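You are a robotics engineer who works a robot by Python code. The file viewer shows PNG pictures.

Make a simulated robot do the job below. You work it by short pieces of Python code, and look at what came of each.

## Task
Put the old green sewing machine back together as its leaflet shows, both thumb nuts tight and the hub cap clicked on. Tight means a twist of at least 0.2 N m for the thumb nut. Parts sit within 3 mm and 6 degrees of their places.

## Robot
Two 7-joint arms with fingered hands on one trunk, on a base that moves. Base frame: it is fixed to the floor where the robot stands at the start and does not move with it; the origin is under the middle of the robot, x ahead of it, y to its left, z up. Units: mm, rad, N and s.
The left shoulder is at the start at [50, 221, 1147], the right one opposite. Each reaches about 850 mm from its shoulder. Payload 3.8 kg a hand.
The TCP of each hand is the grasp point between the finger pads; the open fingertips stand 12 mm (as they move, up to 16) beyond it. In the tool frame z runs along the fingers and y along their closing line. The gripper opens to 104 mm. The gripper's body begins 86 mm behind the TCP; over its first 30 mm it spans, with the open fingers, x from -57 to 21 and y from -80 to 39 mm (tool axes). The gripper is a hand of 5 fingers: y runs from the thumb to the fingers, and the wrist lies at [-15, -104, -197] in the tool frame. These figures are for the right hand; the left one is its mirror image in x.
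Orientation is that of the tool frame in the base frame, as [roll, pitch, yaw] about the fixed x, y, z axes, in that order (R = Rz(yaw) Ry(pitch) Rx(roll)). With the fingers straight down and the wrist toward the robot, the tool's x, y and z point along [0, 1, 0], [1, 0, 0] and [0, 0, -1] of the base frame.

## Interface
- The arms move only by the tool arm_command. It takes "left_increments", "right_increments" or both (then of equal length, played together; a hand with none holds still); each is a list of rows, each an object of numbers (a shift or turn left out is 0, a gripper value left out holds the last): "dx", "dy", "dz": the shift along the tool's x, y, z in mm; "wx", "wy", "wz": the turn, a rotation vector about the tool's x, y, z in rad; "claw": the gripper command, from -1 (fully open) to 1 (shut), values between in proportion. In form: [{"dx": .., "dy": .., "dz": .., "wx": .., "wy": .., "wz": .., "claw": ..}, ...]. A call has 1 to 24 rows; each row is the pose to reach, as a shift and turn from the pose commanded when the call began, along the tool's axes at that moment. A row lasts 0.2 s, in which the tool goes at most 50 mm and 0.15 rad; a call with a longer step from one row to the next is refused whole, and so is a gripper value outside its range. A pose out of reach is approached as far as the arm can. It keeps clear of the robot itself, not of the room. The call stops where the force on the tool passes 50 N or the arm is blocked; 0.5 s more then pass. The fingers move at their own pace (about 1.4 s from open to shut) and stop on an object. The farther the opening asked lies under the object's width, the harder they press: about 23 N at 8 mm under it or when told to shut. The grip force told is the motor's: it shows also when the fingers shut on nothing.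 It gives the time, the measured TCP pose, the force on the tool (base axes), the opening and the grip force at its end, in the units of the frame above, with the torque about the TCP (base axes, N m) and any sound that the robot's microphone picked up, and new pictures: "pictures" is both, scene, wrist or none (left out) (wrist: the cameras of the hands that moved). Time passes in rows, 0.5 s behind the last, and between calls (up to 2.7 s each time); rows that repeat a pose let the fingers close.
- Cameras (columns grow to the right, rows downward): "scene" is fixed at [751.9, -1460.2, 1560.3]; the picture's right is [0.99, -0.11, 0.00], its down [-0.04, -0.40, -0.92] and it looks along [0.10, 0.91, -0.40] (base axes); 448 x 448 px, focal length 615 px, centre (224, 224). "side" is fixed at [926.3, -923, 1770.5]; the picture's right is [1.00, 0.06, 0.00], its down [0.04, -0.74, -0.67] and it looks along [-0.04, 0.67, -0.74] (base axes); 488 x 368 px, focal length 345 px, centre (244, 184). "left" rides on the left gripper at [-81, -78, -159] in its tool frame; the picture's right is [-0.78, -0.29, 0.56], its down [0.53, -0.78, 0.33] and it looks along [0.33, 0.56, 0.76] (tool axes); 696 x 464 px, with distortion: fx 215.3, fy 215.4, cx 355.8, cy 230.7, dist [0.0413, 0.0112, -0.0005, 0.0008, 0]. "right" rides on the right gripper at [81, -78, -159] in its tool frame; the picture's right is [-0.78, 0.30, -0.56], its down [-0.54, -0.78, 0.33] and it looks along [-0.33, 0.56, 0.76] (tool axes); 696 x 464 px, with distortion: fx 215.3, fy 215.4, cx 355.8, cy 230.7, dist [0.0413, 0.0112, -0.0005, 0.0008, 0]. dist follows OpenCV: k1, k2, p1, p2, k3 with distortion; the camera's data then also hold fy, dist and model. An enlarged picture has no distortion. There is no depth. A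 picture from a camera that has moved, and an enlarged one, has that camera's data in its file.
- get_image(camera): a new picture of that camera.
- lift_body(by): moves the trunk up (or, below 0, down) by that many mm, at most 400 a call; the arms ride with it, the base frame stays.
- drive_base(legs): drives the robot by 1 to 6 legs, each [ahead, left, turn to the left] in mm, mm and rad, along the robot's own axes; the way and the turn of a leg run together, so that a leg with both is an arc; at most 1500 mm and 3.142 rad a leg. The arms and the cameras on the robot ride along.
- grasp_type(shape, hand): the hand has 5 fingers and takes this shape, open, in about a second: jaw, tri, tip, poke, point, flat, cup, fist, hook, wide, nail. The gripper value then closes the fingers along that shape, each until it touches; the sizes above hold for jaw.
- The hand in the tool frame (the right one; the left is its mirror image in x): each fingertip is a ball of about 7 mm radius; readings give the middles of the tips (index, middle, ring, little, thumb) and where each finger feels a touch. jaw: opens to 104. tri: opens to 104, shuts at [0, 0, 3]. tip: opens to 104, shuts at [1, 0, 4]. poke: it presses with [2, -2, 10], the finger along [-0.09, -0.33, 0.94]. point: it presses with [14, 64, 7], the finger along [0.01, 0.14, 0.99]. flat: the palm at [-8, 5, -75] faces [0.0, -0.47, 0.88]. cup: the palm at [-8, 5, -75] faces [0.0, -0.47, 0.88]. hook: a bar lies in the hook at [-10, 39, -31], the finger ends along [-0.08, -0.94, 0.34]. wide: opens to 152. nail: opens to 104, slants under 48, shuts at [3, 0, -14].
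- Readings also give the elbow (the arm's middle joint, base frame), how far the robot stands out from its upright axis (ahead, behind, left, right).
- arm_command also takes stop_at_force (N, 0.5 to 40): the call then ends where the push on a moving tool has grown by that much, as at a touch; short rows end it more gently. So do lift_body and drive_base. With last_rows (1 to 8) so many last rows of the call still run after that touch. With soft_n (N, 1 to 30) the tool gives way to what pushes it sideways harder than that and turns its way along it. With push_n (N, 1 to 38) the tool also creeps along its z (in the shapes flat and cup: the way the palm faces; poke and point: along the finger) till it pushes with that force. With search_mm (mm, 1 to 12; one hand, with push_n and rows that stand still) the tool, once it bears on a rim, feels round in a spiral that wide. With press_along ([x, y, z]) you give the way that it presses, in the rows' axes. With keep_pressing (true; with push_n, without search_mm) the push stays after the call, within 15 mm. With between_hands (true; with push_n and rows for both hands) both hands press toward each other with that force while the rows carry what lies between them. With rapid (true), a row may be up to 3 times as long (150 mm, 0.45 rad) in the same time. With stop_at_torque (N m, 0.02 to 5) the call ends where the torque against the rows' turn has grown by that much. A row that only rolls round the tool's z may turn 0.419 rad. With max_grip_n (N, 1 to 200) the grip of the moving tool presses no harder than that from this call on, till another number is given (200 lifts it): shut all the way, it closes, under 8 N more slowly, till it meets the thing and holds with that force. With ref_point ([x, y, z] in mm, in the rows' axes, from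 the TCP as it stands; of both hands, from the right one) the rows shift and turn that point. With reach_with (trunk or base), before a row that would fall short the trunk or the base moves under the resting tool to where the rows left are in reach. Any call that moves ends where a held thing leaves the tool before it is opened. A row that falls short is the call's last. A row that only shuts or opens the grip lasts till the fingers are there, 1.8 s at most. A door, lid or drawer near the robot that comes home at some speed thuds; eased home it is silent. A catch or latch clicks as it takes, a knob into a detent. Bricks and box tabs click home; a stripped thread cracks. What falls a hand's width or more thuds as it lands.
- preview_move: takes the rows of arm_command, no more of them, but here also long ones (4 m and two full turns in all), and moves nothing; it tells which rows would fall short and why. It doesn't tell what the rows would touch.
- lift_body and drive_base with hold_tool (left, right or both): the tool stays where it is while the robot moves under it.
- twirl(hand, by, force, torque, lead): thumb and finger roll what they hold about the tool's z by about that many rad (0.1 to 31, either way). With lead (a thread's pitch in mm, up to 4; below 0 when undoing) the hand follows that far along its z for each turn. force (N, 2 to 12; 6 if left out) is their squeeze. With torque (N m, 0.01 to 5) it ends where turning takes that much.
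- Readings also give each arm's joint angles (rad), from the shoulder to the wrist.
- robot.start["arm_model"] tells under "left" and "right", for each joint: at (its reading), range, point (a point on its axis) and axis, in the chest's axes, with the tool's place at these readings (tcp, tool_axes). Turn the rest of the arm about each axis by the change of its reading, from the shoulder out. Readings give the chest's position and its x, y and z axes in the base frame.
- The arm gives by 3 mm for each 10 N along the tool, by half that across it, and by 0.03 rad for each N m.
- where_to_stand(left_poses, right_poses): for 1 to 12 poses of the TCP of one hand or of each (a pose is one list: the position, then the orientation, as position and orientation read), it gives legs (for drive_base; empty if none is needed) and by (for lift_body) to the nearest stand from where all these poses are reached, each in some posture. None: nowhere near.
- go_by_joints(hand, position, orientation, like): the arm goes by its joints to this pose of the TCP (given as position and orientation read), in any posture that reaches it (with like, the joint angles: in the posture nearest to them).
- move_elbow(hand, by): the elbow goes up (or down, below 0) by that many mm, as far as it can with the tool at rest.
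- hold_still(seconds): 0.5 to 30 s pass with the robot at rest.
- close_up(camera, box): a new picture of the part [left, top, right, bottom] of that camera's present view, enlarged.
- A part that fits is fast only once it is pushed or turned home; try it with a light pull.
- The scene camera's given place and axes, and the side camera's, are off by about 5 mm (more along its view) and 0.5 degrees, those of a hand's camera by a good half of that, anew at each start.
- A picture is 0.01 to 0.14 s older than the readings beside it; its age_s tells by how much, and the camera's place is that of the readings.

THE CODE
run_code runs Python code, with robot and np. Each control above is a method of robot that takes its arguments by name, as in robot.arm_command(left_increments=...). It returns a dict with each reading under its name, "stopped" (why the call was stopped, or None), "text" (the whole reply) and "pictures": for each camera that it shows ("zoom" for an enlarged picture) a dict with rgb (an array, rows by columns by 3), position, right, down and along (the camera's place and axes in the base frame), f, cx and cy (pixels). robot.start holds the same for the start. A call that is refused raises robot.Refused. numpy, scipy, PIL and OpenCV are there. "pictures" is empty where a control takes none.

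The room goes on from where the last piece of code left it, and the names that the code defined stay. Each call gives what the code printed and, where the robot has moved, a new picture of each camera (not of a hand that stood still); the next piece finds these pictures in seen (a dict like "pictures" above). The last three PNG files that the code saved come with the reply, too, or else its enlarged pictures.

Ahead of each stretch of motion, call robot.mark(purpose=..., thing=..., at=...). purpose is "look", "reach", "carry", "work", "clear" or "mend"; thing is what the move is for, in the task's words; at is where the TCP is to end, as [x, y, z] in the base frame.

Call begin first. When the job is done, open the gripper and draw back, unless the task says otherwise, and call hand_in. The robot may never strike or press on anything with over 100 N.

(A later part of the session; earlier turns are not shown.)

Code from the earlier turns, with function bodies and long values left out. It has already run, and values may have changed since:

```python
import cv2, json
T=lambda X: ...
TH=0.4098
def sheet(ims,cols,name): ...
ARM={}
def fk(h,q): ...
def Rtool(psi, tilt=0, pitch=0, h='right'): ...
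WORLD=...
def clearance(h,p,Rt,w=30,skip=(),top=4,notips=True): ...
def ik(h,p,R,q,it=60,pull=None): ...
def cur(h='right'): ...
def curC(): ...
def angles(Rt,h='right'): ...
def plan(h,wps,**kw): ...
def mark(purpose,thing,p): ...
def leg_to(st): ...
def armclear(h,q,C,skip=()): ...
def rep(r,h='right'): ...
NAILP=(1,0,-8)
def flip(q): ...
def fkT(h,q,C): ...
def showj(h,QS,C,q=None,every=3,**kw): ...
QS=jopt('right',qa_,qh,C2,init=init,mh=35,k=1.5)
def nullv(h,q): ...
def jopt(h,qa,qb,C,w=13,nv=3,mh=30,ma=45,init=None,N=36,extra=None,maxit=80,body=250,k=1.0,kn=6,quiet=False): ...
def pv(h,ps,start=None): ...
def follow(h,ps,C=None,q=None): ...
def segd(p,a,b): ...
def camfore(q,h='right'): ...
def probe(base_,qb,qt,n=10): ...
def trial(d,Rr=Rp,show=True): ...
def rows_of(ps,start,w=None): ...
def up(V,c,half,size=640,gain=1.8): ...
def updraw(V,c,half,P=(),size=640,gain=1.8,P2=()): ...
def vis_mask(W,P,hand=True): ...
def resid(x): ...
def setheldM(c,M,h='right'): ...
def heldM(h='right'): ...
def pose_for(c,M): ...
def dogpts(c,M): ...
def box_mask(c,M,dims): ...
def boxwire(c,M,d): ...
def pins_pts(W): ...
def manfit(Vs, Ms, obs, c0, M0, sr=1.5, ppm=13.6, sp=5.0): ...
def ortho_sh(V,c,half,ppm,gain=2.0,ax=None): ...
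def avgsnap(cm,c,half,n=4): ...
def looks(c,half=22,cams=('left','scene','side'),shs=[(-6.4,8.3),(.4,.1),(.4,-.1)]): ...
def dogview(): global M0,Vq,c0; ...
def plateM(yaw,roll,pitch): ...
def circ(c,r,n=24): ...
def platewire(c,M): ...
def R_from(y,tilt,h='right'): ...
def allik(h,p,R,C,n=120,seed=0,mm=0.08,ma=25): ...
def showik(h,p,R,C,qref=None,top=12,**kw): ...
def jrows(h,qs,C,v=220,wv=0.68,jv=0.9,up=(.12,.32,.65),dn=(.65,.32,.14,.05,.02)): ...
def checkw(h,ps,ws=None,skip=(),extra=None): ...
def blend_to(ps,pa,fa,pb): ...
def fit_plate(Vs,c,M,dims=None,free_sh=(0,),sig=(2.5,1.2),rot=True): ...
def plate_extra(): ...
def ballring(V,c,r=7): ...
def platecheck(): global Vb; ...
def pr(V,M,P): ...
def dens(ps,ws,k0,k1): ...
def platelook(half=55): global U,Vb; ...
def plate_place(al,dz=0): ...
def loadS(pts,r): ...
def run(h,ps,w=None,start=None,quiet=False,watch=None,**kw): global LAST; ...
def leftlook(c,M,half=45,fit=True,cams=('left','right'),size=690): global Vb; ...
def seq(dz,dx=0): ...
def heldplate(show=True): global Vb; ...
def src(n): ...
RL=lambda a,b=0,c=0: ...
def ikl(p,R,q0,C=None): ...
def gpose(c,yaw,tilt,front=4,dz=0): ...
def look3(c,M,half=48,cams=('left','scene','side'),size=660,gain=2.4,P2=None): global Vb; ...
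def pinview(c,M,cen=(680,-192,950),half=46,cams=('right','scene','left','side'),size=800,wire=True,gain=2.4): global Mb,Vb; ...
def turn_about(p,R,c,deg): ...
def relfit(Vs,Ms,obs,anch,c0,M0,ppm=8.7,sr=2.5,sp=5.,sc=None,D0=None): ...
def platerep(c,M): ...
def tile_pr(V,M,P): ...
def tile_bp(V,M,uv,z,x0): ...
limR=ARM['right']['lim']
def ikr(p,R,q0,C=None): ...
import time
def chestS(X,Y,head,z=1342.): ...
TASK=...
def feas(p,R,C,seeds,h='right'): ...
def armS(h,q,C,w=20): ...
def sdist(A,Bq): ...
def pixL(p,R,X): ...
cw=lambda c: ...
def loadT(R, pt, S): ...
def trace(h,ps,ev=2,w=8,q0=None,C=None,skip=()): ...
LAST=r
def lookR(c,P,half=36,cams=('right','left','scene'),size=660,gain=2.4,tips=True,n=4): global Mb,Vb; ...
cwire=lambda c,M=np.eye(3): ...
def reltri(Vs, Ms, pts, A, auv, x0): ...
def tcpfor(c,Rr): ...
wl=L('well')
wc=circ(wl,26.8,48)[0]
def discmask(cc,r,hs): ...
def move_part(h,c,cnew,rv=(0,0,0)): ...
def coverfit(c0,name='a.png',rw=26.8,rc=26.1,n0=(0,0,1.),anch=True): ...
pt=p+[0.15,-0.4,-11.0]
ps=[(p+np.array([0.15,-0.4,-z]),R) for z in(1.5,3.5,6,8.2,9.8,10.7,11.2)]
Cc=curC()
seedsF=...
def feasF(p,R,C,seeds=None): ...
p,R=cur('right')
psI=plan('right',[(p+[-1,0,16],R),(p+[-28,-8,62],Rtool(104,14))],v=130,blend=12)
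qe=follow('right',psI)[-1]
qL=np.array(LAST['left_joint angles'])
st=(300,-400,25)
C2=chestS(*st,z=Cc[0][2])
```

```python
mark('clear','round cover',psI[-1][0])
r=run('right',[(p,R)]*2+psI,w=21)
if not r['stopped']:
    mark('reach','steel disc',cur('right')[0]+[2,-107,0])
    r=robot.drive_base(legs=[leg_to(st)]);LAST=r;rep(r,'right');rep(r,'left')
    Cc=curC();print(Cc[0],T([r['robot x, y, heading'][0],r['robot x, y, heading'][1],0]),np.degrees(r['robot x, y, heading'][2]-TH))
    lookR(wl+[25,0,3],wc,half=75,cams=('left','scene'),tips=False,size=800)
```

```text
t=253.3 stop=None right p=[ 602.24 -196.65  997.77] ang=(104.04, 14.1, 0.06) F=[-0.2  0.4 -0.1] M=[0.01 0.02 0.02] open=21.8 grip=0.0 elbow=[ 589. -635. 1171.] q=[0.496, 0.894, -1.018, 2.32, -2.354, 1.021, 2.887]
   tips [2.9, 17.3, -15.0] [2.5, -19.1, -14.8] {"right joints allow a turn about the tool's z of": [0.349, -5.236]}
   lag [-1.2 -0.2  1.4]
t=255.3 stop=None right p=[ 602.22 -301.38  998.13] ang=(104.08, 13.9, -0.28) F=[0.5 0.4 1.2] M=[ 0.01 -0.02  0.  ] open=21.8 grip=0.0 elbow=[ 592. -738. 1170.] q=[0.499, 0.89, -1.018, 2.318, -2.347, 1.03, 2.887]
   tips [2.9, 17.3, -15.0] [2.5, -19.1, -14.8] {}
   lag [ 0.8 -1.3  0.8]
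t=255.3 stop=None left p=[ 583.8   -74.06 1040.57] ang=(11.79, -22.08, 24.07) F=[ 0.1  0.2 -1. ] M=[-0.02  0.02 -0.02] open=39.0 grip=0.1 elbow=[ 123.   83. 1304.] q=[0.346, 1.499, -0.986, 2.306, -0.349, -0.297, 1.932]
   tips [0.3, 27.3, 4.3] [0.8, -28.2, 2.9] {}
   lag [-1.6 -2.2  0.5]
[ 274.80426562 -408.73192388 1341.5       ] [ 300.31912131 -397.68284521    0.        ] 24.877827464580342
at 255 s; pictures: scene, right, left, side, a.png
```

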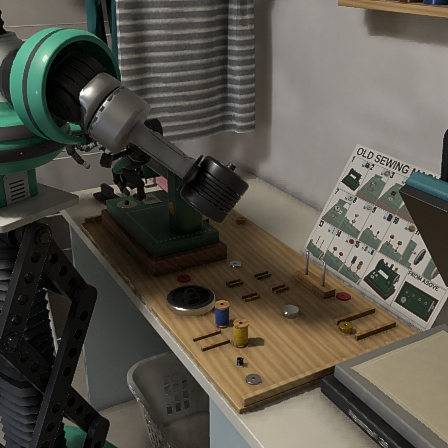

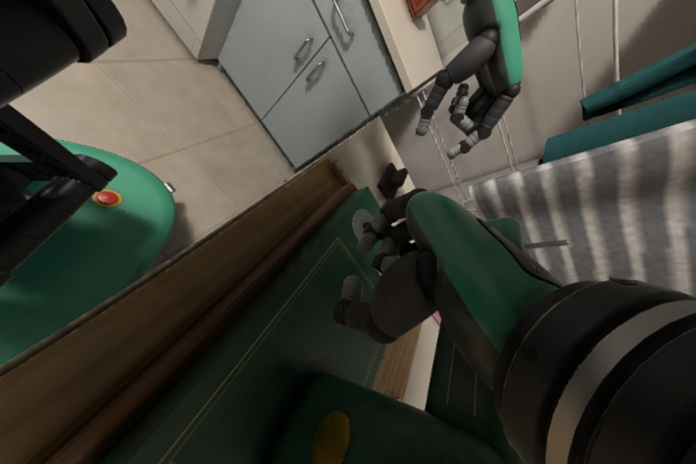

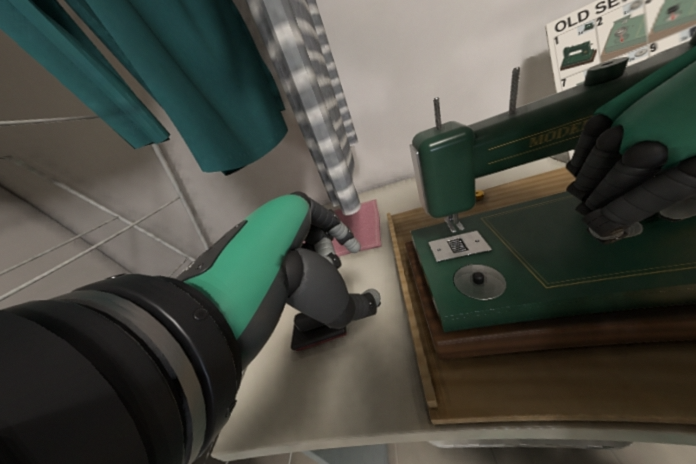

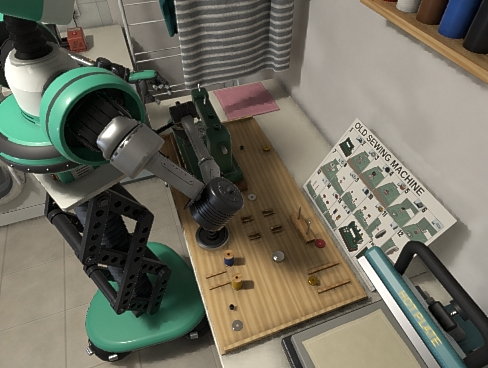

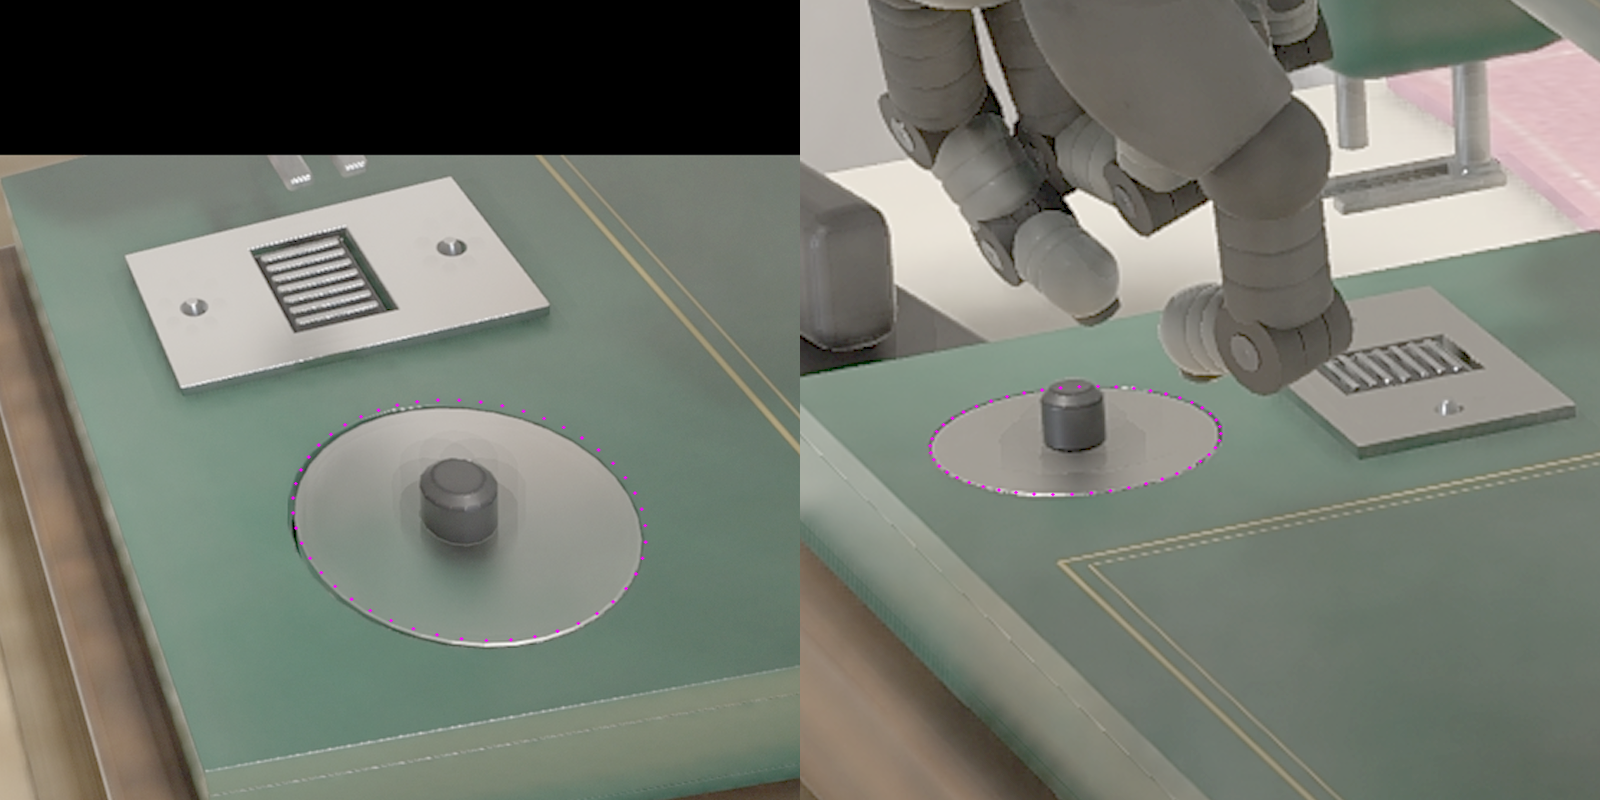

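```python
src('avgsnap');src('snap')
ims=[]
for box in([318,188,392,262],[360,205,434,279]):
    acc=[robot.close_up(camera='scene',box=box)['pictures']['zoom']['rgb'].astype(float) for _ in range(3)]
    im=np.mean(acc,0).astype(np.uint8);ims.append(cv2.resize(im,(900,900),interpolation=cv2.INTER_CUBIC))
sheet(ims,2,'a.png')
dA=np.array([769.6,-515.3,876.7]);dB=np.array([580,-904,876.7])
ims=[]
for c in(dA,dB):
    for cm in('scene','side'):
        V=avgsnap(cm,c,30,n=4);ims.append(updraw(V,c,22,P=np.r_[circ(c,13.85,24)[0],circ(c,3.5,8)[0]],size=450,gain=2)[0])
sheet(ims,4,'b.png')
```

```text
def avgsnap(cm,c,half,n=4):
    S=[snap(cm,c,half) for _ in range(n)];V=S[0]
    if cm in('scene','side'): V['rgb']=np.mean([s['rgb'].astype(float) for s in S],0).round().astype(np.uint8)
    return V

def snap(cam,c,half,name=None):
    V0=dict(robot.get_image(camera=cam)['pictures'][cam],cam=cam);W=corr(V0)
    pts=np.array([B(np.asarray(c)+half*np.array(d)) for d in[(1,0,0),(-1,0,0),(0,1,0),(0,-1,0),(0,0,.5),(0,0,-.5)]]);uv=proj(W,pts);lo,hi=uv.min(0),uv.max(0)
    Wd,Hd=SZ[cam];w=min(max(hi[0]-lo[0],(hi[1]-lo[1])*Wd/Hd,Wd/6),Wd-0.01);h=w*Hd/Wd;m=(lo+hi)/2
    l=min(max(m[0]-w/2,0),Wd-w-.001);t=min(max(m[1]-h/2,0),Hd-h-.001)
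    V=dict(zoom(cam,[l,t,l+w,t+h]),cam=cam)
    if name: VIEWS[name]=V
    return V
at 255 s; pictures: a.png, b.png
```

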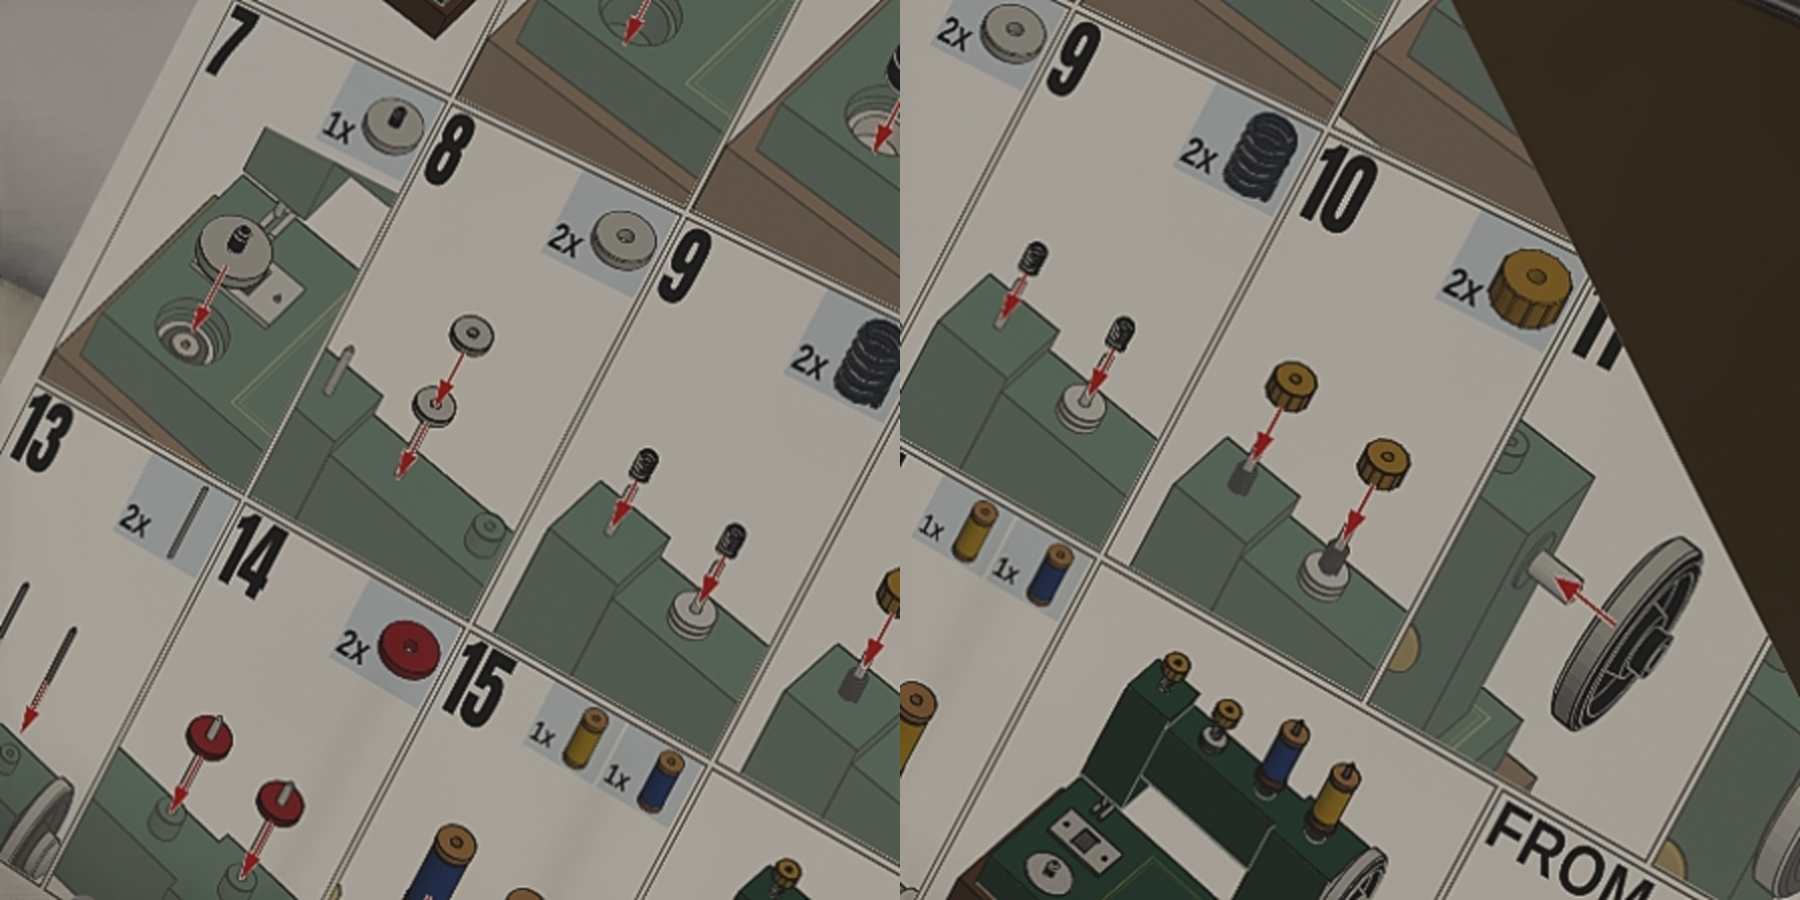

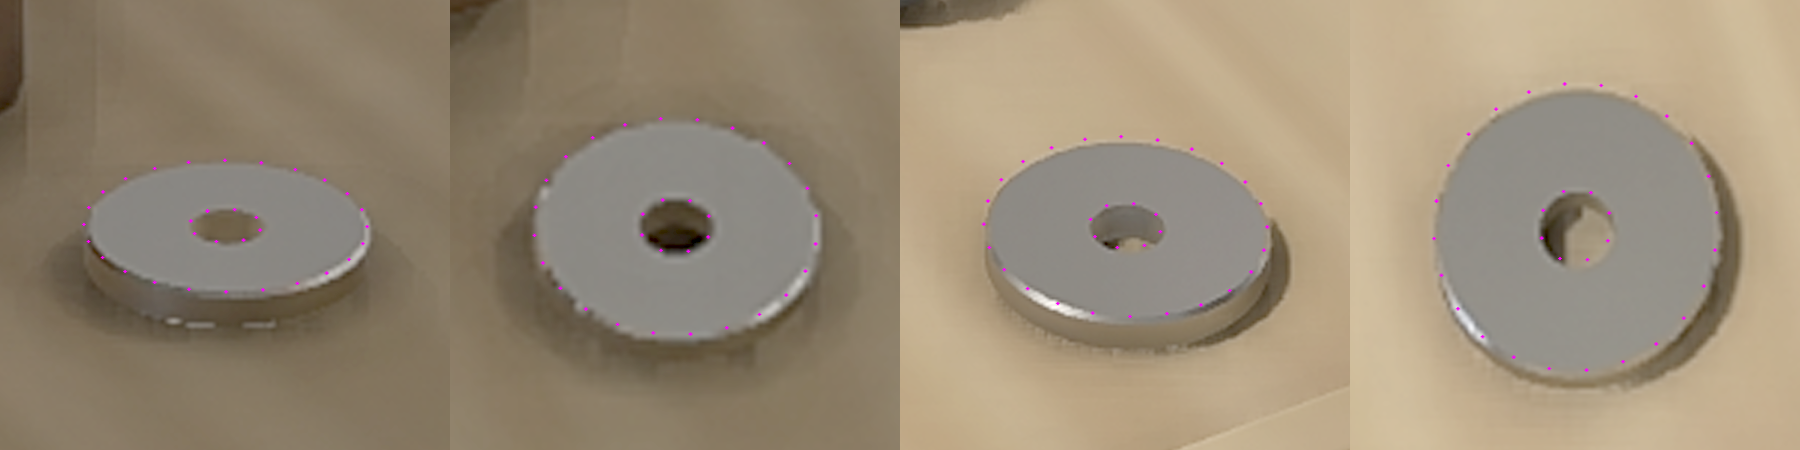

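```python
print(WORLD['stud2'],WORLD['arm'],WORLD['head'],WORLD['pillar'],WORLD['shaft'],WORLD['boss1'])
S2=np.array([698,-257.2,1097.7]);S1=np.array([697.5,-187.3,1107.7])
for tl in(0,8,14):
  for psi in(0,15,30,45,60):
    Rr=Rtool(psi,tl);p_=S2+[0,0,2]-Rr@np.array(NAILP);q=feasF(p_,Rr,Cc)
    cs=[clearance('right',p_+[0,0,dz],Rr,w,top=1,skip=('arm',))[0] for dz,w in((0,24),(0,38),(12,38),(25,24))]
    print(tl,psi,cs,None if q is None else q.round(2))
for psi in(0,15,30,45,60):
    Rr=Rtool(psi,10);p_=dA+[0,0,-2]-Rr@np.array(NAILP);q=feasF(p_,Rr,Cc)
    print('pickA',psi,clearance('right',p_,Rr,38,top=2,skip=('board',)),None if q is None else (q.round(2),armclear('right',q,Cc)))
```

```text
(array([ 693.8, -262. , 1092.3]), array([ 699.8, -256. , 1135.3]), 0) ([674, -380, 1049], [722, -200, 1097.7], 1) ([671, -215, 1008], [725, -159.5, 1107.7], 1) ([665, -436, 930], [731, -359, 1097.7], 1) (array([ 689.8, -466. , 1054.3]), array([ 704.8, -431. , 1068.3]), 3) (array([ 685.8, -338. , 1092.3]), array([ 707.8, -316. , 1109.3]), 3)
0 0 [('middle/stud2', -2.3), ('middle/stud2', -2.3), ('middle/stud2', -0.0), ('tips/stud2', 7.3)] [ 1.78  0.45 -1.91  2.04  1.04 -1.56  2.08]
0 15 [('middle/stud2', -2.4), ('middle/stud2', -2.4), ('middle/stud2', -0.1), ('tips/stud2', 6.4)] [ 1.31  0.61 -1.48  2.12  0.71 -1.67  1.61]
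0 30 [('middle/stud2', -1.8), ('middle/stud2', -1.8), ('middle/stud2', 0.4), ('tips/stud2', 5.5)] [ 1.34  0.7  -1.51  2.16  0.74 -1.46  1.38]
0 45 [('middle/stud2', -0.8), ('middle/stud2', -0.8), ('middle/stud2', 1.1), ('tips/stud2', 5.1)] [ 1.36  0.79 -1.52  2.16  0.82 -1.25  1.11]
0 60 [('middle/stud2', 0.4), ('index/head', 0.3), ('middle/stud2', 2.0), ('tips/stud2', 5.4)] [ 1.38  0.85 -1.53  2.13  0.96 -1.06  0.79]
8 0 [('middle/stud2', -6.4), ('middle/stud2', -6.4), ('middle/stud2', -0.9), ('tips/stud2', 7.3)] [ 1.79  0.36 -1.92  1.95  1.13 -1.64  2.  ]
8 15 [('middle/stud2', -5.8), ('middle/stud2', -5.8), ('middle/stud2', -0.8), ('tips/stud2', 6.7)] [ 1.35  0.51 -1.51  2.05  0.73 -1.79  1.56]
8 30 [('middle/stud2', -4.6), ('middle/stud2', -4.6), ('middle/stud2', -0.4), ('tips/stud2', 5.6)] [ 1.37  0.61 -1.53  2.12  0.72 -1.6   1.35]
8 45 [('middle/stud2', -3.7), ('middle/stud2', -3.7), ('middle/stud2', 0.0), ('tips/stud2', 5.1)] [ 1.38  0.71 -1.55  2.16  0.75 -1.39  1.11]
8 60 [('middle/stud2', -3.2), ('middle/stud2', -3.2), ('middle/stud2', 0.3), ('tips/stud2', 5.3)] [ 1.4   0.79 -1.55  2.16  0.84 -1.18  0.83]
14 0 [('middle/stud2', -7.3), ('middle/stud2', -7.3), ('middle/stud2', -0.5), ('tips/stud2', 7.3)] [ 1.8   0.29 -1.93  1.88  1.18 -1.7   1.94]
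14 15 [('middle/stud2', -6.7), ('middle/stud2', -6.7), ('middle/stud2', -0.5), ('tips/stud2', 6.9)] [ 1.81  0.37 -1.94  1.99  1.06 -1.58  1.75]
14 30 [('middle/stud2', -6.2), ('middle/stud2', -6.2), ('middle/stud2', -0.4), ('tips/stud2', 5.8)] [ 1.38  0.54 -1.56  2.08  0.71 -1.69  1.32]
14 45 [('middle/stud2', -6.0), ('middle/stud2', -6.0), ('middle/stud2', -0.4), ('tips/stud2', 5.2)] [ 1.4   0.64 -1.57  2.14  0.71 -1.49  1.1 ]
14 60 [('middle/stud2', -6.0), ('middle/stud2', -6.0), ('middle/stud2', -0.4), ('tips/stud2', 5.3)] [ 1.41  0.74 -1.57  2.17  0.76 -1.28  0.85]
pickA 0 [('cam/pillar', -46.6), ('wrist/shaft', -13.5)] None
pickA 15 [('cam/pillar', -22.0), ('wrist/shaft', 10.7)] (array([ 0.82,  1.2 , -1.63,  2.  ,  0.16, -1.04,  1.52]), (33, 'shaft'))
pickA 30 [('cam/pillar', 11.2), ('index/table', 20.1)] (array([ 0.82,  1.27, -1.64,  2.  ,  0.12, -0.81,  1.32]), (56, 'shaft'))
pickA 45 [('index/wood', 12.8), ('index/bed', 15.3)] (array([ 0.82,  1.32, -1.64,  1.96,  0.16, -0.57,  1.08]), (78, 'shaft'))
pickA 60 [('index/wood', 4.2), ('index/bed', 8.8)] (array([ 0.85,  1.35, -1.65,  1.91,  0.39, -0.34,  0.66]), (98, 'shaft'))
at 255 s; pictures: none, as the robot has not moved
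```

```python
WORLD['stud2']=([695,-260.2,1092],[701,-254.2,1135],0);WORLD['stud1']=([694.5,-190.3,1100],[700.5,-184.3,1137],0)
for tl in(-8,-12):
  for psi in(15,30,45):
    Rr=Rtool(psi,tl);p_=S2+[0,0,2]-Rr@np.array(NAILP);q=feasF(p_,Rr,Cc)
    cs=[clearance('right',p_+[0,0,dz],Rr,w,top=1,skip=('arm',))[0] for dz,w in((0,24),(0,38),(12,38),(25,24))]
    print(tl,psi,cs,None if q is None else q.round(2))
tl=-10
for psi in(20,30,40,50):
    Rr=Rtool(psi,tl);p_=dA+[0,0,-2]-Rr@np.array(NAILP);q=feasF(p_,Rr,Cc)
    print('pickA',psi,clearance('right',p_,Rr,38,top=2,skip=('board','table')),None if q is None else (q.round(2),armclear('right',q,Cc)))
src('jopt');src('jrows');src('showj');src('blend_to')
```

```text
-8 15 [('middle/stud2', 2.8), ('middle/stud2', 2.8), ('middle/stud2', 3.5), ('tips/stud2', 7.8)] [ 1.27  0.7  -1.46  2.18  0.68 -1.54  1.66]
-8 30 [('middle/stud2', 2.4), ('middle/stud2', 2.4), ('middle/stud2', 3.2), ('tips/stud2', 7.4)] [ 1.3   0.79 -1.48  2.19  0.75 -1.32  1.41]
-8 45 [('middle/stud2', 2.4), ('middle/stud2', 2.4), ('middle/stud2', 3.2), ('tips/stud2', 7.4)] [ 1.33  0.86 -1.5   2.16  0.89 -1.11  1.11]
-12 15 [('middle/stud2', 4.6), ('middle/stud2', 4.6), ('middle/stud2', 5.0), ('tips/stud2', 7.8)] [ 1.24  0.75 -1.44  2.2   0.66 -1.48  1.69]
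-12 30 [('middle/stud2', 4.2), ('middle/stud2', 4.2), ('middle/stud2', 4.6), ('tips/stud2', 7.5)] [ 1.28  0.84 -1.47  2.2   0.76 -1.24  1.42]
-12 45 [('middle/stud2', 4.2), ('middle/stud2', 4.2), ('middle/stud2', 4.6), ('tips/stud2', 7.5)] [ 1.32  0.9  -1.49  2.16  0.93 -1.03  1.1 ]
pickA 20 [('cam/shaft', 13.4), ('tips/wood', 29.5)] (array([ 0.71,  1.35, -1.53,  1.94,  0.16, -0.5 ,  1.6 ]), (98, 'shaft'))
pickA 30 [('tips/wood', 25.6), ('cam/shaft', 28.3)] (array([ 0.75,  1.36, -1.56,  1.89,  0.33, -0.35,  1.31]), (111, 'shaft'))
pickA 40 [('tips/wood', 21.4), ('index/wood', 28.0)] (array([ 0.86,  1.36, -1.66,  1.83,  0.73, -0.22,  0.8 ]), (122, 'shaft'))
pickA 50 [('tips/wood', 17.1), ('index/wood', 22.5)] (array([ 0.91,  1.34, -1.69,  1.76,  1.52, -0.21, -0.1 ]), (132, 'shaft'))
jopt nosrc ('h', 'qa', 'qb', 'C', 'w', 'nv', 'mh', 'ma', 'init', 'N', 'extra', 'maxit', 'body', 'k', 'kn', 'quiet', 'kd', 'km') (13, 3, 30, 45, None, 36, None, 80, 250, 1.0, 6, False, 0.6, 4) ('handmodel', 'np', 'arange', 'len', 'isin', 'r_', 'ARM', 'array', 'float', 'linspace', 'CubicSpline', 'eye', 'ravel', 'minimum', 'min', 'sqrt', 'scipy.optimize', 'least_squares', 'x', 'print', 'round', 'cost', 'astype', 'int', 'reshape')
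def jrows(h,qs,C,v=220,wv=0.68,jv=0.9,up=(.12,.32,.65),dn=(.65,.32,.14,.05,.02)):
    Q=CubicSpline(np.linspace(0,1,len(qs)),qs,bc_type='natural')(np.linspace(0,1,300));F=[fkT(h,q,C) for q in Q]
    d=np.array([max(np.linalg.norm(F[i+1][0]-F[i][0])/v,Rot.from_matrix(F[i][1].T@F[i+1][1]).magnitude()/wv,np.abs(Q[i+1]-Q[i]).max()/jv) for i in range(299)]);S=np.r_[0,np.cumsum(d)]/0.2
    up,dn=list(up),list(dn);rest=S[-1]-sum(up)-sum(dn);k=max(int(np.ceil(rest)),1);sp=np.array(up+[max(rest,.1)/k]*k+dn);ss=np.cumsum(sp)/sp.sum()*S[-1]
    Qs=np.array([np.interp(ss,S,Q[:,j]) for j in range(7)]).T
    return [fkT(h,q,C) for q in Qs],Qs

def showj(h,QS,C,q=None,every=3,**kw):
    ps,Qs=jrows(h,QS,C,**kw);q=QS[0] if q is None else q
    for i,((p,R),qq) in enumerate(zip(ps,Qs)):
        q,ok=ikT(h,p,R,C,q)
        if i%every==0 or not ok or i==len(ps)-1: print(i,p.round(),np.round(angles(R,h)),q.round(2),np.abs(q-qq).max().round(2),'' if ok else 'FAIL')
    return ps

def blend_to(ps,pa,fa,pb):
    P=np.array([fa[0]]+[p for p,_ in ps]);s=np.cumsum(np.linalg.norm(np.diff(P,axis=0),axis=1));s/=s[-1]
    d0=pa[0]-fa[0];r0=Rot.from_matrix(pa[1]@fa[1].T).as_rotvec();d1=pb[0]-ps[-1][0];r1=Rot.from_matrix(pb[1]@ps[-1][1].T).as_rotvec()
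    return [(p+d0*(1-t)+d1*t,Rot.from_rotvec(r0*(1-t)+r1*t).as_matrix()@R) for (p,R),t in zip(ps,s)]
at 255 s; pictures: none, as the robot has not moved
```

```python
dA=np.array([769.8,-515.4,876.9]);dB=np.array([580.1,-904.6,876.9]);BZ=872.7
Rd=Rtool(30,-10)
def nailtcp(c,z,R): return np.array([c[0],c[1],z])-R@np.array([2.0,0,-7.0])
ph=nailtcp(dA,BZ+1+16,Rd)
qb,ok=ikr(ph,Rd,[0.75,1.36,-1.56,1.89,0.33,-0.35,1.31]);qb2,_=ikr(ph+[0,-8,45],Rd,qb);qa=np.array(LAST['right_joint angles']);print(qb.round(2),ok)
t0=time.time()
QS=jopt('right',qa,qb2,Cc,w=38,mh=32,ma=45)
print(time.time()-t0)
QS2=np.r_[QS,np.linspace(qb2,qb,5)[1:]]
ps=showj('right',QS2,Cc,every=2)
psJ=blend_to(ps,cur('right'),fkT('right',qa,Cc),(ph,Rd))
hc=checkw('right',psJ,[38]*len(psJ))
```

```text
[ 0.79  1.4  -1.57  1.93  0.4  -0.36  1.25] True
Traceback (most recent call last):
  File "code235", line 7, in <module>
    QS=jopt('right',qa,qb2,Cc,w=38,mh=32,ma=45)
ValueError: too many values to unpack (expected 4)
at 255 s; pictures: none, as the robot has not moved
```

```python
import traceback,types,dis
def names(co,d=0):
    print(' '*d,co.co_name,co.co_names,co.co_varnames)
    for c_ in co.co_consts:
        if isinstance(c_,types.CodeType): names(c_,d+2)
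names(jopt.__code__)
try: jopt('right',qa,qb2,Cc,w=38,mh=32,ma=45)
except Exception as e:
    tb=e.__traceback__
    while tb: print(tb.tb_frame.f_code.co_name,tb.tb_lineno,tb.tb_frame.f_code.co_filename);tb=tb.tb_next
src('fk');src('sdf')
```

```text
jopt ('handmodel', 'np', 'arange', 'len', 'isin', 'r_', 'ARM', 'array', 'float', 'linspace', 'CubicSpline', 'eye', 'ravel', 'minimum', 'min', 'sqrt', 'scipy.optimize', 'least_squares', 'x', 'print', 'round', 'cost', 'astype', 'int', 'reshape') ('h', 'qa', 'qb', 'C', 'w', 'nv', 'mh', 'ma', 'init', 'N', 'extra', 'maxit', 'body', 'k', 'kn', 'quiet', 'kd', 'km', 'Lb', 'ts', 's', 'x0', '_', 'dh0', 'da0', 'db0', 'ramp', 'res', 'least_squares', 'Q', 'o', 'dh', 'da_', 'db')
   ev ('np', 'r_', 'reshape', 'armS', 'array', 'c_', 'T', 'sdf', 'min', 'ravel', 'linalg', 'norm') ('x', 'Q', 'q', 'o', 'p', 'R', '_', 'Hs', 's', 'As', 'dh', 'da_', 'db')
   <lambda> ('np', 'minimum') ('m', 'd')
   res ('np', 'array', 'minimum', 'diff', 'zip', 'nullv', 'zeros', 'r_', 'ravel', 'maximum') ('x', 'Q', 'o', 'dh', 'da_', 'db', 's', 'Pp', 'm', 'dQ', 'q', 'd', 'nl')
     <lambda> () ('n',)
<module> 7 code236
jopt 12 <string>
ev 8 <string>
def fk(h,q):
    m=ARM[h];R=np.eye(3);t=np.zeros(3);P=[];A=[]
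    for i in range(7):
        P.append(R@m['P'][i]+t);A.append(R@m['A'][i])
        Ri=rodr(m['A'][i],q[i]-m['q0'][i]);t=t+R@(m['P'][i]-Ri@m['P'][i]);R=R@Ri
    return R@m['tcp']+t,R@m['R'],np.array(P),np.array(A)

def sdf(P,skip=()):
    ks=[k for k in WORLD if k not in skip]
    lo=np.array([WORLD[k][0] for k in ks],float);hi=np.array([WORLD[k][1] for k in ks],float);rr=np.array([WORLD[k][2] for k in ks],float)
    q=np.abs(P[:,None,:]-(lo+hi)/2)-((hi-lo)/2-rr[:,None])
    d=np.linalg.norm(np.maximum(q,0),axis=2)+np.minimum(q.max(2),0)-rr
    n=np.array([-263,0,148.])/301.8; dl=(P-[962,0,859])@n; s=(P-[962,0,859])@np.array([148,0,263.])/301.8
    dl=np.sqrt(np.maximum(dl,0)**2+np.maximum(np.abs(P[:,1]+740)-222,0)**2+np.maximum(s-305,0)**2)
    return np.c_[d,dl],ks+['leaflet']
at 255 s; pictures: none, as the robot has not moved
```

```python
cs={c_.co_name:c_ for c_ in jopt.__code__.co_consts if isinstance(c_,types.CodeType)}
for n in('ev','res'):
    print(n,' '.join(str(i.argrepr) if i.opname.startswith(('LOAD','STORE','BINARY_OP')) and i.argrepr else ('<'+i.opname+(str(i.arg) if i.opname=='UNPACK_SEQUENCE' else '')+'>' if i.opname in('UNPACK_SEQUENCE','BINARY_SUBSCR','CALL','FOR_ITER') else '') for i in dis.get_instructions(cs[n])))
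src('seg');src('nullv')
```

```text
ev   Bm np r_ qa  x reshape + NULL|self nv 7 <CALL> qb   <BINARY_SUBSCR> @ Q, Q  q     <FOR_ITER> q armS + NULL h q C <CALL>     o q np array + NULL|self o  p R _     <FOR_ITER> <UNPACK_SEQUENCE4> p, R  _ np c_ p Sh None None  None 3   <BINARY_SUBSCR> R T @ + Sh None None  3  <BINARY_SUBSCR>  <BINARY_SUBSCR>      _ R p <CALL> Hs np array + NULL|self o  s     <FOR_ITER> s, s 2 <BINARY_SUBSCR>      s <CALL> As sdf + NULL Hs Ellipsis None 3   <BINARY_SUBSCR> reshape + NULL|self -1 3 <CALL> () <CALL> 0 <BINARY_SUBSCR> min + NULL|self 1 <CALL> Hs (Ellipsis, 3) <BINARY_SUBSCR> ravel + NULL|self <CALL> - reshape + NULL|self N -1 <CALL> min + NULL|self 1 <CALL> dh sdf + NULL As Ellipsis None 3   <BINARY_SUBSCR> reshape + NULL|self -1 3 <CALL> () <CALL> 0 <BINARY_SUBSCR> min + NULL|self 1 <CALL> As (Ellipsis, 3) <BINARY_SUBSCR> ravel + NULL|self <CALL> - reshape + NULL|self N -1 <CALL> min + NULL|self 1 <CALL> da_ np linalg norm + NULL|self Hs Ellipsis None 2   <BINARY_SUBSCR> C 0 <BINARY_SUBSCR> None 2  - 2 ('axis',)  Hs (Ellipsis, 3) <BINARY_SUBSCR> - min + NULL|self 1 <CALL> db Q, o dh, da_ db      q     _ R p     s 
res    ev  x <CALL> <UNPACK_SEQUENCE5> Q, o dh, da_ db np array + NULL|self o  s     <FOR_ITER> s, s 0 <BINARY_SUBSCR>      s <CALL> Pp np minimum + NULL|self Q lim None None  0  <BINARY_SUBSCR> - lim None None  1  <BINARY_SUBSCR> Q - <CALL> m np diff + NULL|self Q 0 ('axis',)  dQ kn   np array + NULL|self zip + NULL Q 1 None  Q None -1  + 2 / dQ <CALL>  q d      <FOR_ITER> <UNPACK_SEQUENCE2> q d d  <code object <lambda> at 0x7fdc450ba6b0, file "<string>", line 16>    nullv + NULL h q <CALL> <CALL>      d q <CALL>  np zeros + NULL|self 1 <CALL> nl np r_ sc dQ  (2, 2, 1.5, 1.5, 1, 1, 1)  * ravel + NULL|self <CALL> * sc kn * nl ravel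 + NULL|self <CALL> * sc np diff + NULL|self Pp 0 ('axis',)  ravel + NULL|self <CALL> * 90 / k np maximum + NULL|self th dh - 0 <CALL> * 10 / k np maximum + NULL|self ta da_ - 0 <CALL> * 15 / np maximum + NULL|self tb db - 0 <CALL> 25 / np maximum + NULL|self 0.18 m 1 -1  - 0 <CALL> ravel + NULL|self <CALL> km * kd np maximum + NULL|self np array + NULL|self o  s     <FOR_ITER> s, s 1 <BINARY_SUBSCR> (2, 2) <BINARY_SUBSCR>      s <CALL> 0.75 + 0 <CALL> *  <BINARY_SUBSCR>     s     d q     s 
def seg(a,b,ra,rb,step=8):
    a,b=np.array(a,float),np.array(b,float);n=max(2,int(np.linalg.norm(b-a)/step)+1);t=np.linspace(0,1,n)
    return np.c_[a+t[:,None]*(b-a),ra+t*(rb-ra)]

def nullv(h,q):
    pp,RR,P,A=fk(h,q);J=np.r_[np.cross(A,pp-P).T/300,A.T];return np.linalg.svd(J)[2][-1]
at 255 s; pictures: none, as the robot has not moved
```

```python
armAll=armS
def armS(h,q,C):
    p,R,P,A=fk(h,q);P=P@C[1].T+C[0]
    def sg(a_,b_,ra,rb,n): t=np.linspace(0,1,n);return np.c_[a_+t[:,None]*(b_-a_),ra+t*(rb-ra)]
    return C[0]+C[1]@p,C[1]@R,np.r_[sg(P[1],P[3],45,40,7),[[*P[3],68]],sg(P[3],P[4],45,35,7),sg(P[4],P[5],33,33,5)],P
t0=time.time()
QS=jopt('right',qa,qb2,Cc,w=38,mh=32,ma=45)
print(time.time()-t0)
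QS2=np.r_[QS,np.linspace(qb2,qb,5)[1:]]
ps=showj('right',QS2,Cc,every=2)
psJ=blend_to(ps,cur('right'),fkT('right',qa,Cc),(ph,Rd))
hc=checkw('right',psJ,[38]*len(psJ))
```

```text
cost 2.12 hand [37 36 33 33 32 33 33 33 33 32 32 36 40 39 32 32 39 35 34 34 37 39 39 38
 35 33 32 32 33 40 51 56 59 58 50 40] arm 71.0 body 211.0
15.084000825881958
0 [ 601. -304.  997.] [104.  13.  -1.] [ 0.5   0.89 -1.02  2.32 -2.33  1.04  2.88] 0.0 
2 [ 593. -326.  992.] [107.   7.  -5.] [ 0.54  0.91 -1.02  2.3  -2.18  1.12  2.83] 0.0 
4 [ 571. -373.  995.] [114.  -6. -11.] [ 0.59  0.95 -1.02  2.27 -1.89  1.28  2.73] 0.03 
6 [ 543. -423. 1008.] [117. -21. -10.] [ 0.56  1.06 -0.97  2.26 -1.6   1.35  2.68] 0.12 
8 [ 527. -448. 1010.] [107. -30.  -8.] [ 0.44  1.23 -0.91  2.29 -1.43  1.2   2.72] 0.23 
10 [ 529. -462. 1003.] [ 92. -33.  -8.] [ 0.33  1.42 -0.89  2.32 -1.34  0.96  2.77] 0.29 
12 [ 550. -479.  987.] [ 77. -31.  -8.] [ 0.24  1.6  -0.92  2.34 -1.3   0.65  2.79] 0.32 
14 [ 591. -508.  966.] [ 66. -21.  -4.] [ 0.19  1.75 -1.    2.34 -1.33  0.31  2.76] 0.34 
16 [ 634. -531.  950.] [67. -8.  3.] [ 0.16  1.79 -1.05  2.31 -1.48  0.08  2.68] 0.36 
18 [ 668. -539.  942.] [74.  5.  8.] [ 0.42  1.75 -1.33  2.25 -1.55 -0.01  2.45] 0.13 FAIL
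20 [ 709. -531.  941.] [82. 19. 12.] [ 0.43  1.69 -1.35  2.18 -1.64 -0.15  2.3 ] 0.17 
22 [ 750. -523.  946.] [78. 24. 15.] [ 0.46  1.63 -1.34  2.13 -1.34 -0.23  2.02] 0.21 
24 [ 775. -526.  947.] [68. 21. 17.] [ 0.47  1.6  -1.32  2.1  -0.99 -0.28  1.81] 0.25 
26 [ 790. -532.  944.] [58. 16. 16.] [ 0.48  1.57 -1.29  2.08 -0.63 -0.31  1.62] 0.28 
28 [ 795. -536.  938.] [48.  9. 13.] [ 0.5   1.56 -1.27  2.07 -0.27 -0.34  1.44] 0.31 
30 [ 790. -536.  932.] [40.  2.  9.] [ 0.53  1.54 -1.27  2.06  0.1  -0.36  1.27] 0.31 
32 [ 778. -530.  928.] [33. -6.  3.] [ 0.56  1.52 -1.27  2.05  0.45 -0.39  1.12] 0.32 
34 [ 761. -516.  928.] [ 28. -14.  -4.] [ 0.6   1.5  -1.27  2.04  0.8  -0.42  0.98] 0.31 
36 [ 773. -523.  915.] [31. -9.  1.] [ 0.56  1.48 -1.27  2.01  0.54 -0.39  1.09] 0.31 
38 [ 771. -518.  891.] [ 30. -10.   0.] [ 0.54  1.42 -1.28  1.95  0.49 -0.38  1.13] 0.29 
40 [ 770. -516.  883.] [ 30. -10.   0.] [ 0.53  1.4  -1.28  1.93  0.47 -0.38  1.15] 0.29 
41 [ 770. -516.  882.] [ 30. -10.   0.] [ 0.52  1.39 -1.28  1.93  0.46 -0.38  1.15] 0.29 
42 rows; hand [37, 37, 34, 33, 32, 33, 33, 32, 35, 40, 39, 32, 31, 40, 34, 34, 37, 38, 38, 36, 32, 31, 32, 36, 43, 51, 55, 58, 59, 59, 57, 51, 47, 39, 30, 30, 35, 29, 28, 26, 23, 23] ('thumb/board', 23.1) arm (71, 'pillar') ikerr 0.0 margin 0.12 end [ 0.75  1.4  -1.53  1.93  0.41 -0.36  1.24]
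  steps 30 0.133 every row is in reach
at 255 s; pictures: scene, side
```

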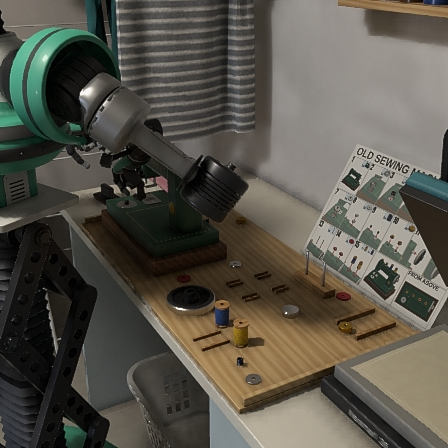

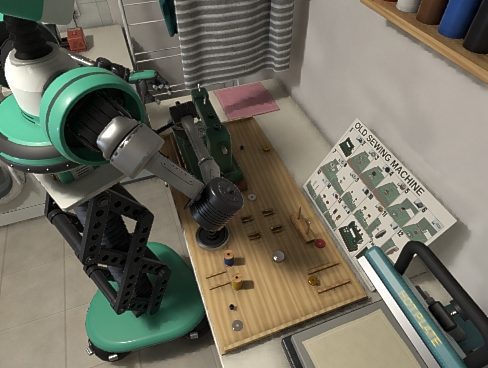

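```python
def jlin(h,qa,qb,C,w=38,n=25,show=True):
    o=[]
    for t in np.linspace(0,1,n):
        q=qa+t*(qb-qa);p_,R_=fkT(h,q,C);o.append((clearance(h,p_,R_,w,top=1)[0],armclear(h,q,C),p_.round(),np.round(angles(R_,h))))
    if show:
        for x in o[::3]: print('  ',x)
    return min(x[0][1] for x in o),min(x[1][0] for x in o)
print(jlin('right',qa,qb2,Cc))
for via in ([600,-480,990],[590,-520,990],[620,-540,980]):
  for ang in((104,8,0),(100,0,0),(110,0,-10)):
    ps=plan('right',[(via,Rtool(*ang))],v=220);Q=follow('right',ps)
    cm=min(clearance('right',p_,R_,38,top=1)[0][1] for p_,R_ in ps)
    print(via,ang,len(ps),cm,Q[-1].round(2),jlin('right',Q[-1],qb2,Cc,show=False))
```

```text
(('little/arm', 36.8), (82, 'pillar'), array([ 602., -302.,  998.]), array([104.,  14.,  -0.]))
   (('wrist/pillar', 42.4), (64, 'pillar'), array([ 560., -304.,  996.]), array([112.,   4.,   8.]))
   (('wrist/pillar', 22.3), (44, 'pillar'), array([ 541., -302., 1009.]), array([112.,  -3.,  18.]))
   (('wrist/pillar', 9.1), (31, 'pillar'), array([ 553., -298., 1026.]), array([104.,  -9.,  27.]))
   (('flange/pillar', -4.6), (34, 'pillar'), array([ 594., -299., 1035.]), array([ 90., -14.,  32.]))
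   (('ring/arm', -29.0), (51, 'shaft'), array([ 656., -319., 1026.]), array([ 72., -18.,  31.]))
   (('tips/pillar', -38.9), (68, 'shaft'), array([ 718., -364., 1001.]), array([ 56., -18.,  24.]))
   (('tips/pillar', 18.8), (95, 'shaft'), array([ 762., -437.,  964.]), array([ 42., -14.,  14.]))
   (('tips/wood', 39.6), (129, 'shaft'), array([ 770., -524.,  927.]), array([ 30., -10.,   0.]))
(-38.9, 30)
[600, -480, 990] (104, 8, 0) 10 25.7 [ 0.28  1.71 -0.97  2.48 -1.71  0.43  2.39] (-39.5, 128)
[600, -480, 990] (100, 0, 0) 10 15.3 [ 0.3   1.66 -0.94  2.42 -1.54  0.54  2.39] (-40.2, 127)
[600, -480, 990] (110, 0, -10) 10 19.9 [ 0.42  1.5  -0.93  2.42 -1.73  0.89  2.47] (-34.7, 109)
[590, -520, 990] (104, 8, 0) 11 31.0 [ 0.26  1.89 -1.05  2.5  -1.39  0.29  2.02] (-12.8, 129)
[590, -520, 990] (100, 0, 0) 11 26.3 [ 0.29  1.84 -1.03  2.44 -1.28  0.42  2.08] (-14.0, 129)
[590, -520, 990] (110, 0, -10) 11 29.0 [ 0.36  1.7  -0.96  2.46 -1.61  0.74  2.33] (-34.0, 128)
[620, -540, 980] (104, 8, 0) 12 13.6 [ 0.34  1.86 -1.11  2.38 -1.12  0.36  1.74] (-9.4, 129)
[620, -540, 980] (100, 0, 0) 12 7.7 [ 0.33  1.82 -1.05  2.33 -1.09  0.48  1.87] (-12.3, 129)
[620, -540, 980] (110, 0, -10) 12 11.6 [ 0.37  1.71 -0.97  2.35 -1.48  0.74  2.16] (-36.8, 129)
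at 255 s; pictures: none, as the robot has not moved
```

```python
best=[]
for v1 in([575,-470,995],[570,-500,990],[580,-530,985]):
 for a1 in((100,0,0),(90,-5,0),(80,-10,0),(100,-10,0)):
  for v2,a2 in(([670,-550,965],(65,-5,0)),([670,-550,965],(50,-10,0)),([680,-560,960],(80,0,0)),([680,-560,960],(45,0,0))):
    ps=plan('right',[(v1,Rtool(*a1)),(v2,Rtool(*a2)),(ph+[-3,-10,40],Rd),(ph,Rd)],v=230,wv=0.65,blend=60);Q=follow('right',ps)
    if np.abs(Q[-1]-qb).max()<0.6:
        cm=min(clearance('right',p_,R_,38,top=1)[0][1] for p_,R_ in ps[:-4]);dq=np.abs(np.diff(Q,axis=0)).max();m=np.minimum(Q-limR[:,0],limR[:,1]-Q)[3:].min()
        best.append((round(dq,2),cm,round(m,2),len(ps),v1,a1,v2,a2))
for x in sorted(best): print(x)
```

```text
at 255 s; pictures: none, as the robot has not moved
```

```python
qbb,_=ikr(ph,Rd,[0.6,1.4,-1.38,1.93,0.45,-0.37,1.2])
QS=jopt('right',qa,qbb,Cc,w=38,mh=30,ma=45,nv=4,kn=10)
ps=showj('right',QS,Cc,every=2,v=240,jv=1.0)
psJ=blend_to(ps,cur('right'),fkT('right',qa,Cc),(ph,Rd))
hc=checkw('right',psJ,[38]*len(psJ))
```

```text
cost 1.33 hand [37 36 37 37 36 37 36 37 35 31 30 30 32 31 34 40 38 36 39 44 37 33 34 38
 44 50 56 63 72 64 53 41 29 24 24 17] arm 82.0 body 211.0
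0 [ 602. -305.  999.] [105.  13.  -1.] [ 0.51  0.9  -1.02  2.32 -2.32  1.03  2.87] 0.0 
2 [ 601. -330. 1004.] [112.  11.  -4.] [ 0.55  0.97 -1.01  2.33 -2.14  1.06  2.71] 0.01 
4 [ 593. -381. 1019.] [126.   5.  -5.] [ 0.61  1.11 -0.98  2.33 -1.75  1.14  2.38] 0.02 
6 [ 586. -432. 1033.] [137.  -4.   0.] [ 0.61  1.22 -0.93  2.26 -1.37  1.27  2.04] 0.01 
8 [ 587. -476. 1046.] [140. -11.  13.] [ 0.56  1.31 -0.89  2.11 -1.03  1.4   1.76] 0.0 
10 [ 595. -505. 1058.] [132. -16.  25.] [ 0.48  1.41 -0.87  1.98 -0.75  1.43  1.6 ] 0.0 
12 [ 608. -517. 1059.] [115. -23.  27.] [ 0.4   1.52 -0.89  1.93 -0.56  1.33  1.58] 0.01 
14 [ 624. -524. 1052.] [ 99. -29.  25.] [ 0.35  1.62 -0.93  1.93 -0.42  1.17  1.6 ] 0.02 
16 [ 641. -531. 1041.] [ 83. -32.  20.] [ 0.32  1.71 -0.99  1.95 -0.28  1.    1.62] 0.03 
18 [ 662. -538. 1027.] [ 68. -33.  16.] [ 0.32  1.78 -1.07  1.98 -0.1   0.8   1.59] 0.04 
20 [ 687. -542. 1006.] [ 54. -31.  15.] [ 0.37  1.8  -1.2   2.02  0.15  0.58  1.43] 0.04 
22 [ 720. -537.  959.] [ 42. -25.  12.] [ 0.46  1.7  -1.32  2.02  0.39  0.26  1.21] 0.05 
24 [ 752. -525.  906.] [ 35. -16.   4.] [ 0.51  1.52 -1.31  1.97  0.46 -0.14  1.16] 0.07 
26 [ 767. -518.  886.] [ 31. -11.   1.] [ 0.53  1.42 -1.3   1.94  0.46 -0.33  1.15] 0.08 
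28 [ 770. -516.  883.] [ 30. -10.   0.] [ 0.54  1.4  -1.3   1.93  0.46 -0.37  1.16] 0.08 
29 [ 770. -516.  883.] [ 30. -10.   0.] [ 0.54  1.39 -1.3   1.93  0.46 -0.38  1.16] 0.08 
30 rows; hand [37, 37, 36, 37, 36, 36, 36, 30, 29, 32, 31, 37, 38, 35, 37, 43, 39, 32, 33, 39, 48, 62, 63, 39, 23, 24, 25, 24, 23, 23] ('thumb/board', 23.1) arm (82, 'pillar') ikerr 0.1 margin 0.13 end [ 0.54  1.4  -1.3   1.93  0.46 -0.38  1.16]
  steps 34 0.133 every row is in reach
at 255 s; pictures: scene, side
```

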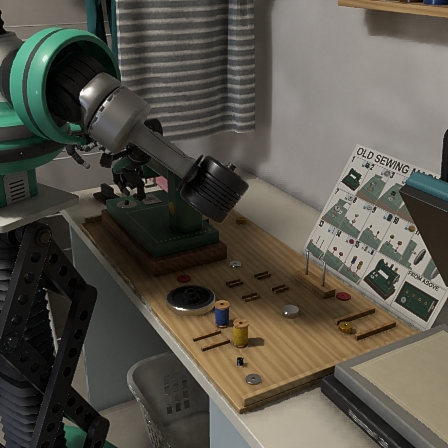

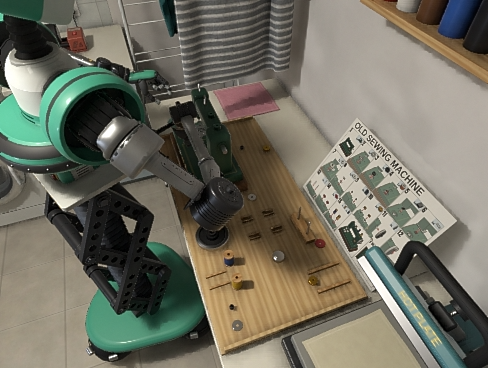

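```python
mark('reach','steel disc',ph)
r=run('right',psJ,w=38,watch=0.45)
dwire=lambda c,r=13.85,h=4.2,ri=3.5:np.r_[circ(c,r,28)[0],circ(c,ri,8)[0],circ(np.array(c)-[0,0,h],r,28)[0]]
lookR(dA+[0,0,10],dwire(dA),half=34,cams=('right','scene','side'))
```

```text
t=262.3 stop=None right p=[ 770.96 -515.99  882.01] ang=(30.18, -9.94, -0.38) F=[1.  0.6 0.2] M=[-0.03 -0.03 -0.01] open=37.3 grip=0.1 elbow=[ 550. -834. 1264.] q=[0.176, 1.353, -0.895, 1.922, 0.583, -0.41, 0.96]
   tips [2.2, 25.7, -14.1] [2.4, -27.3, -15.6] {"right joints allow a turn about the tool's z of": [2.618, 0.0]}
   lag [-0.4 -1.3  0.9]
at 262 s; pictures: scene, right, side, a.png
```

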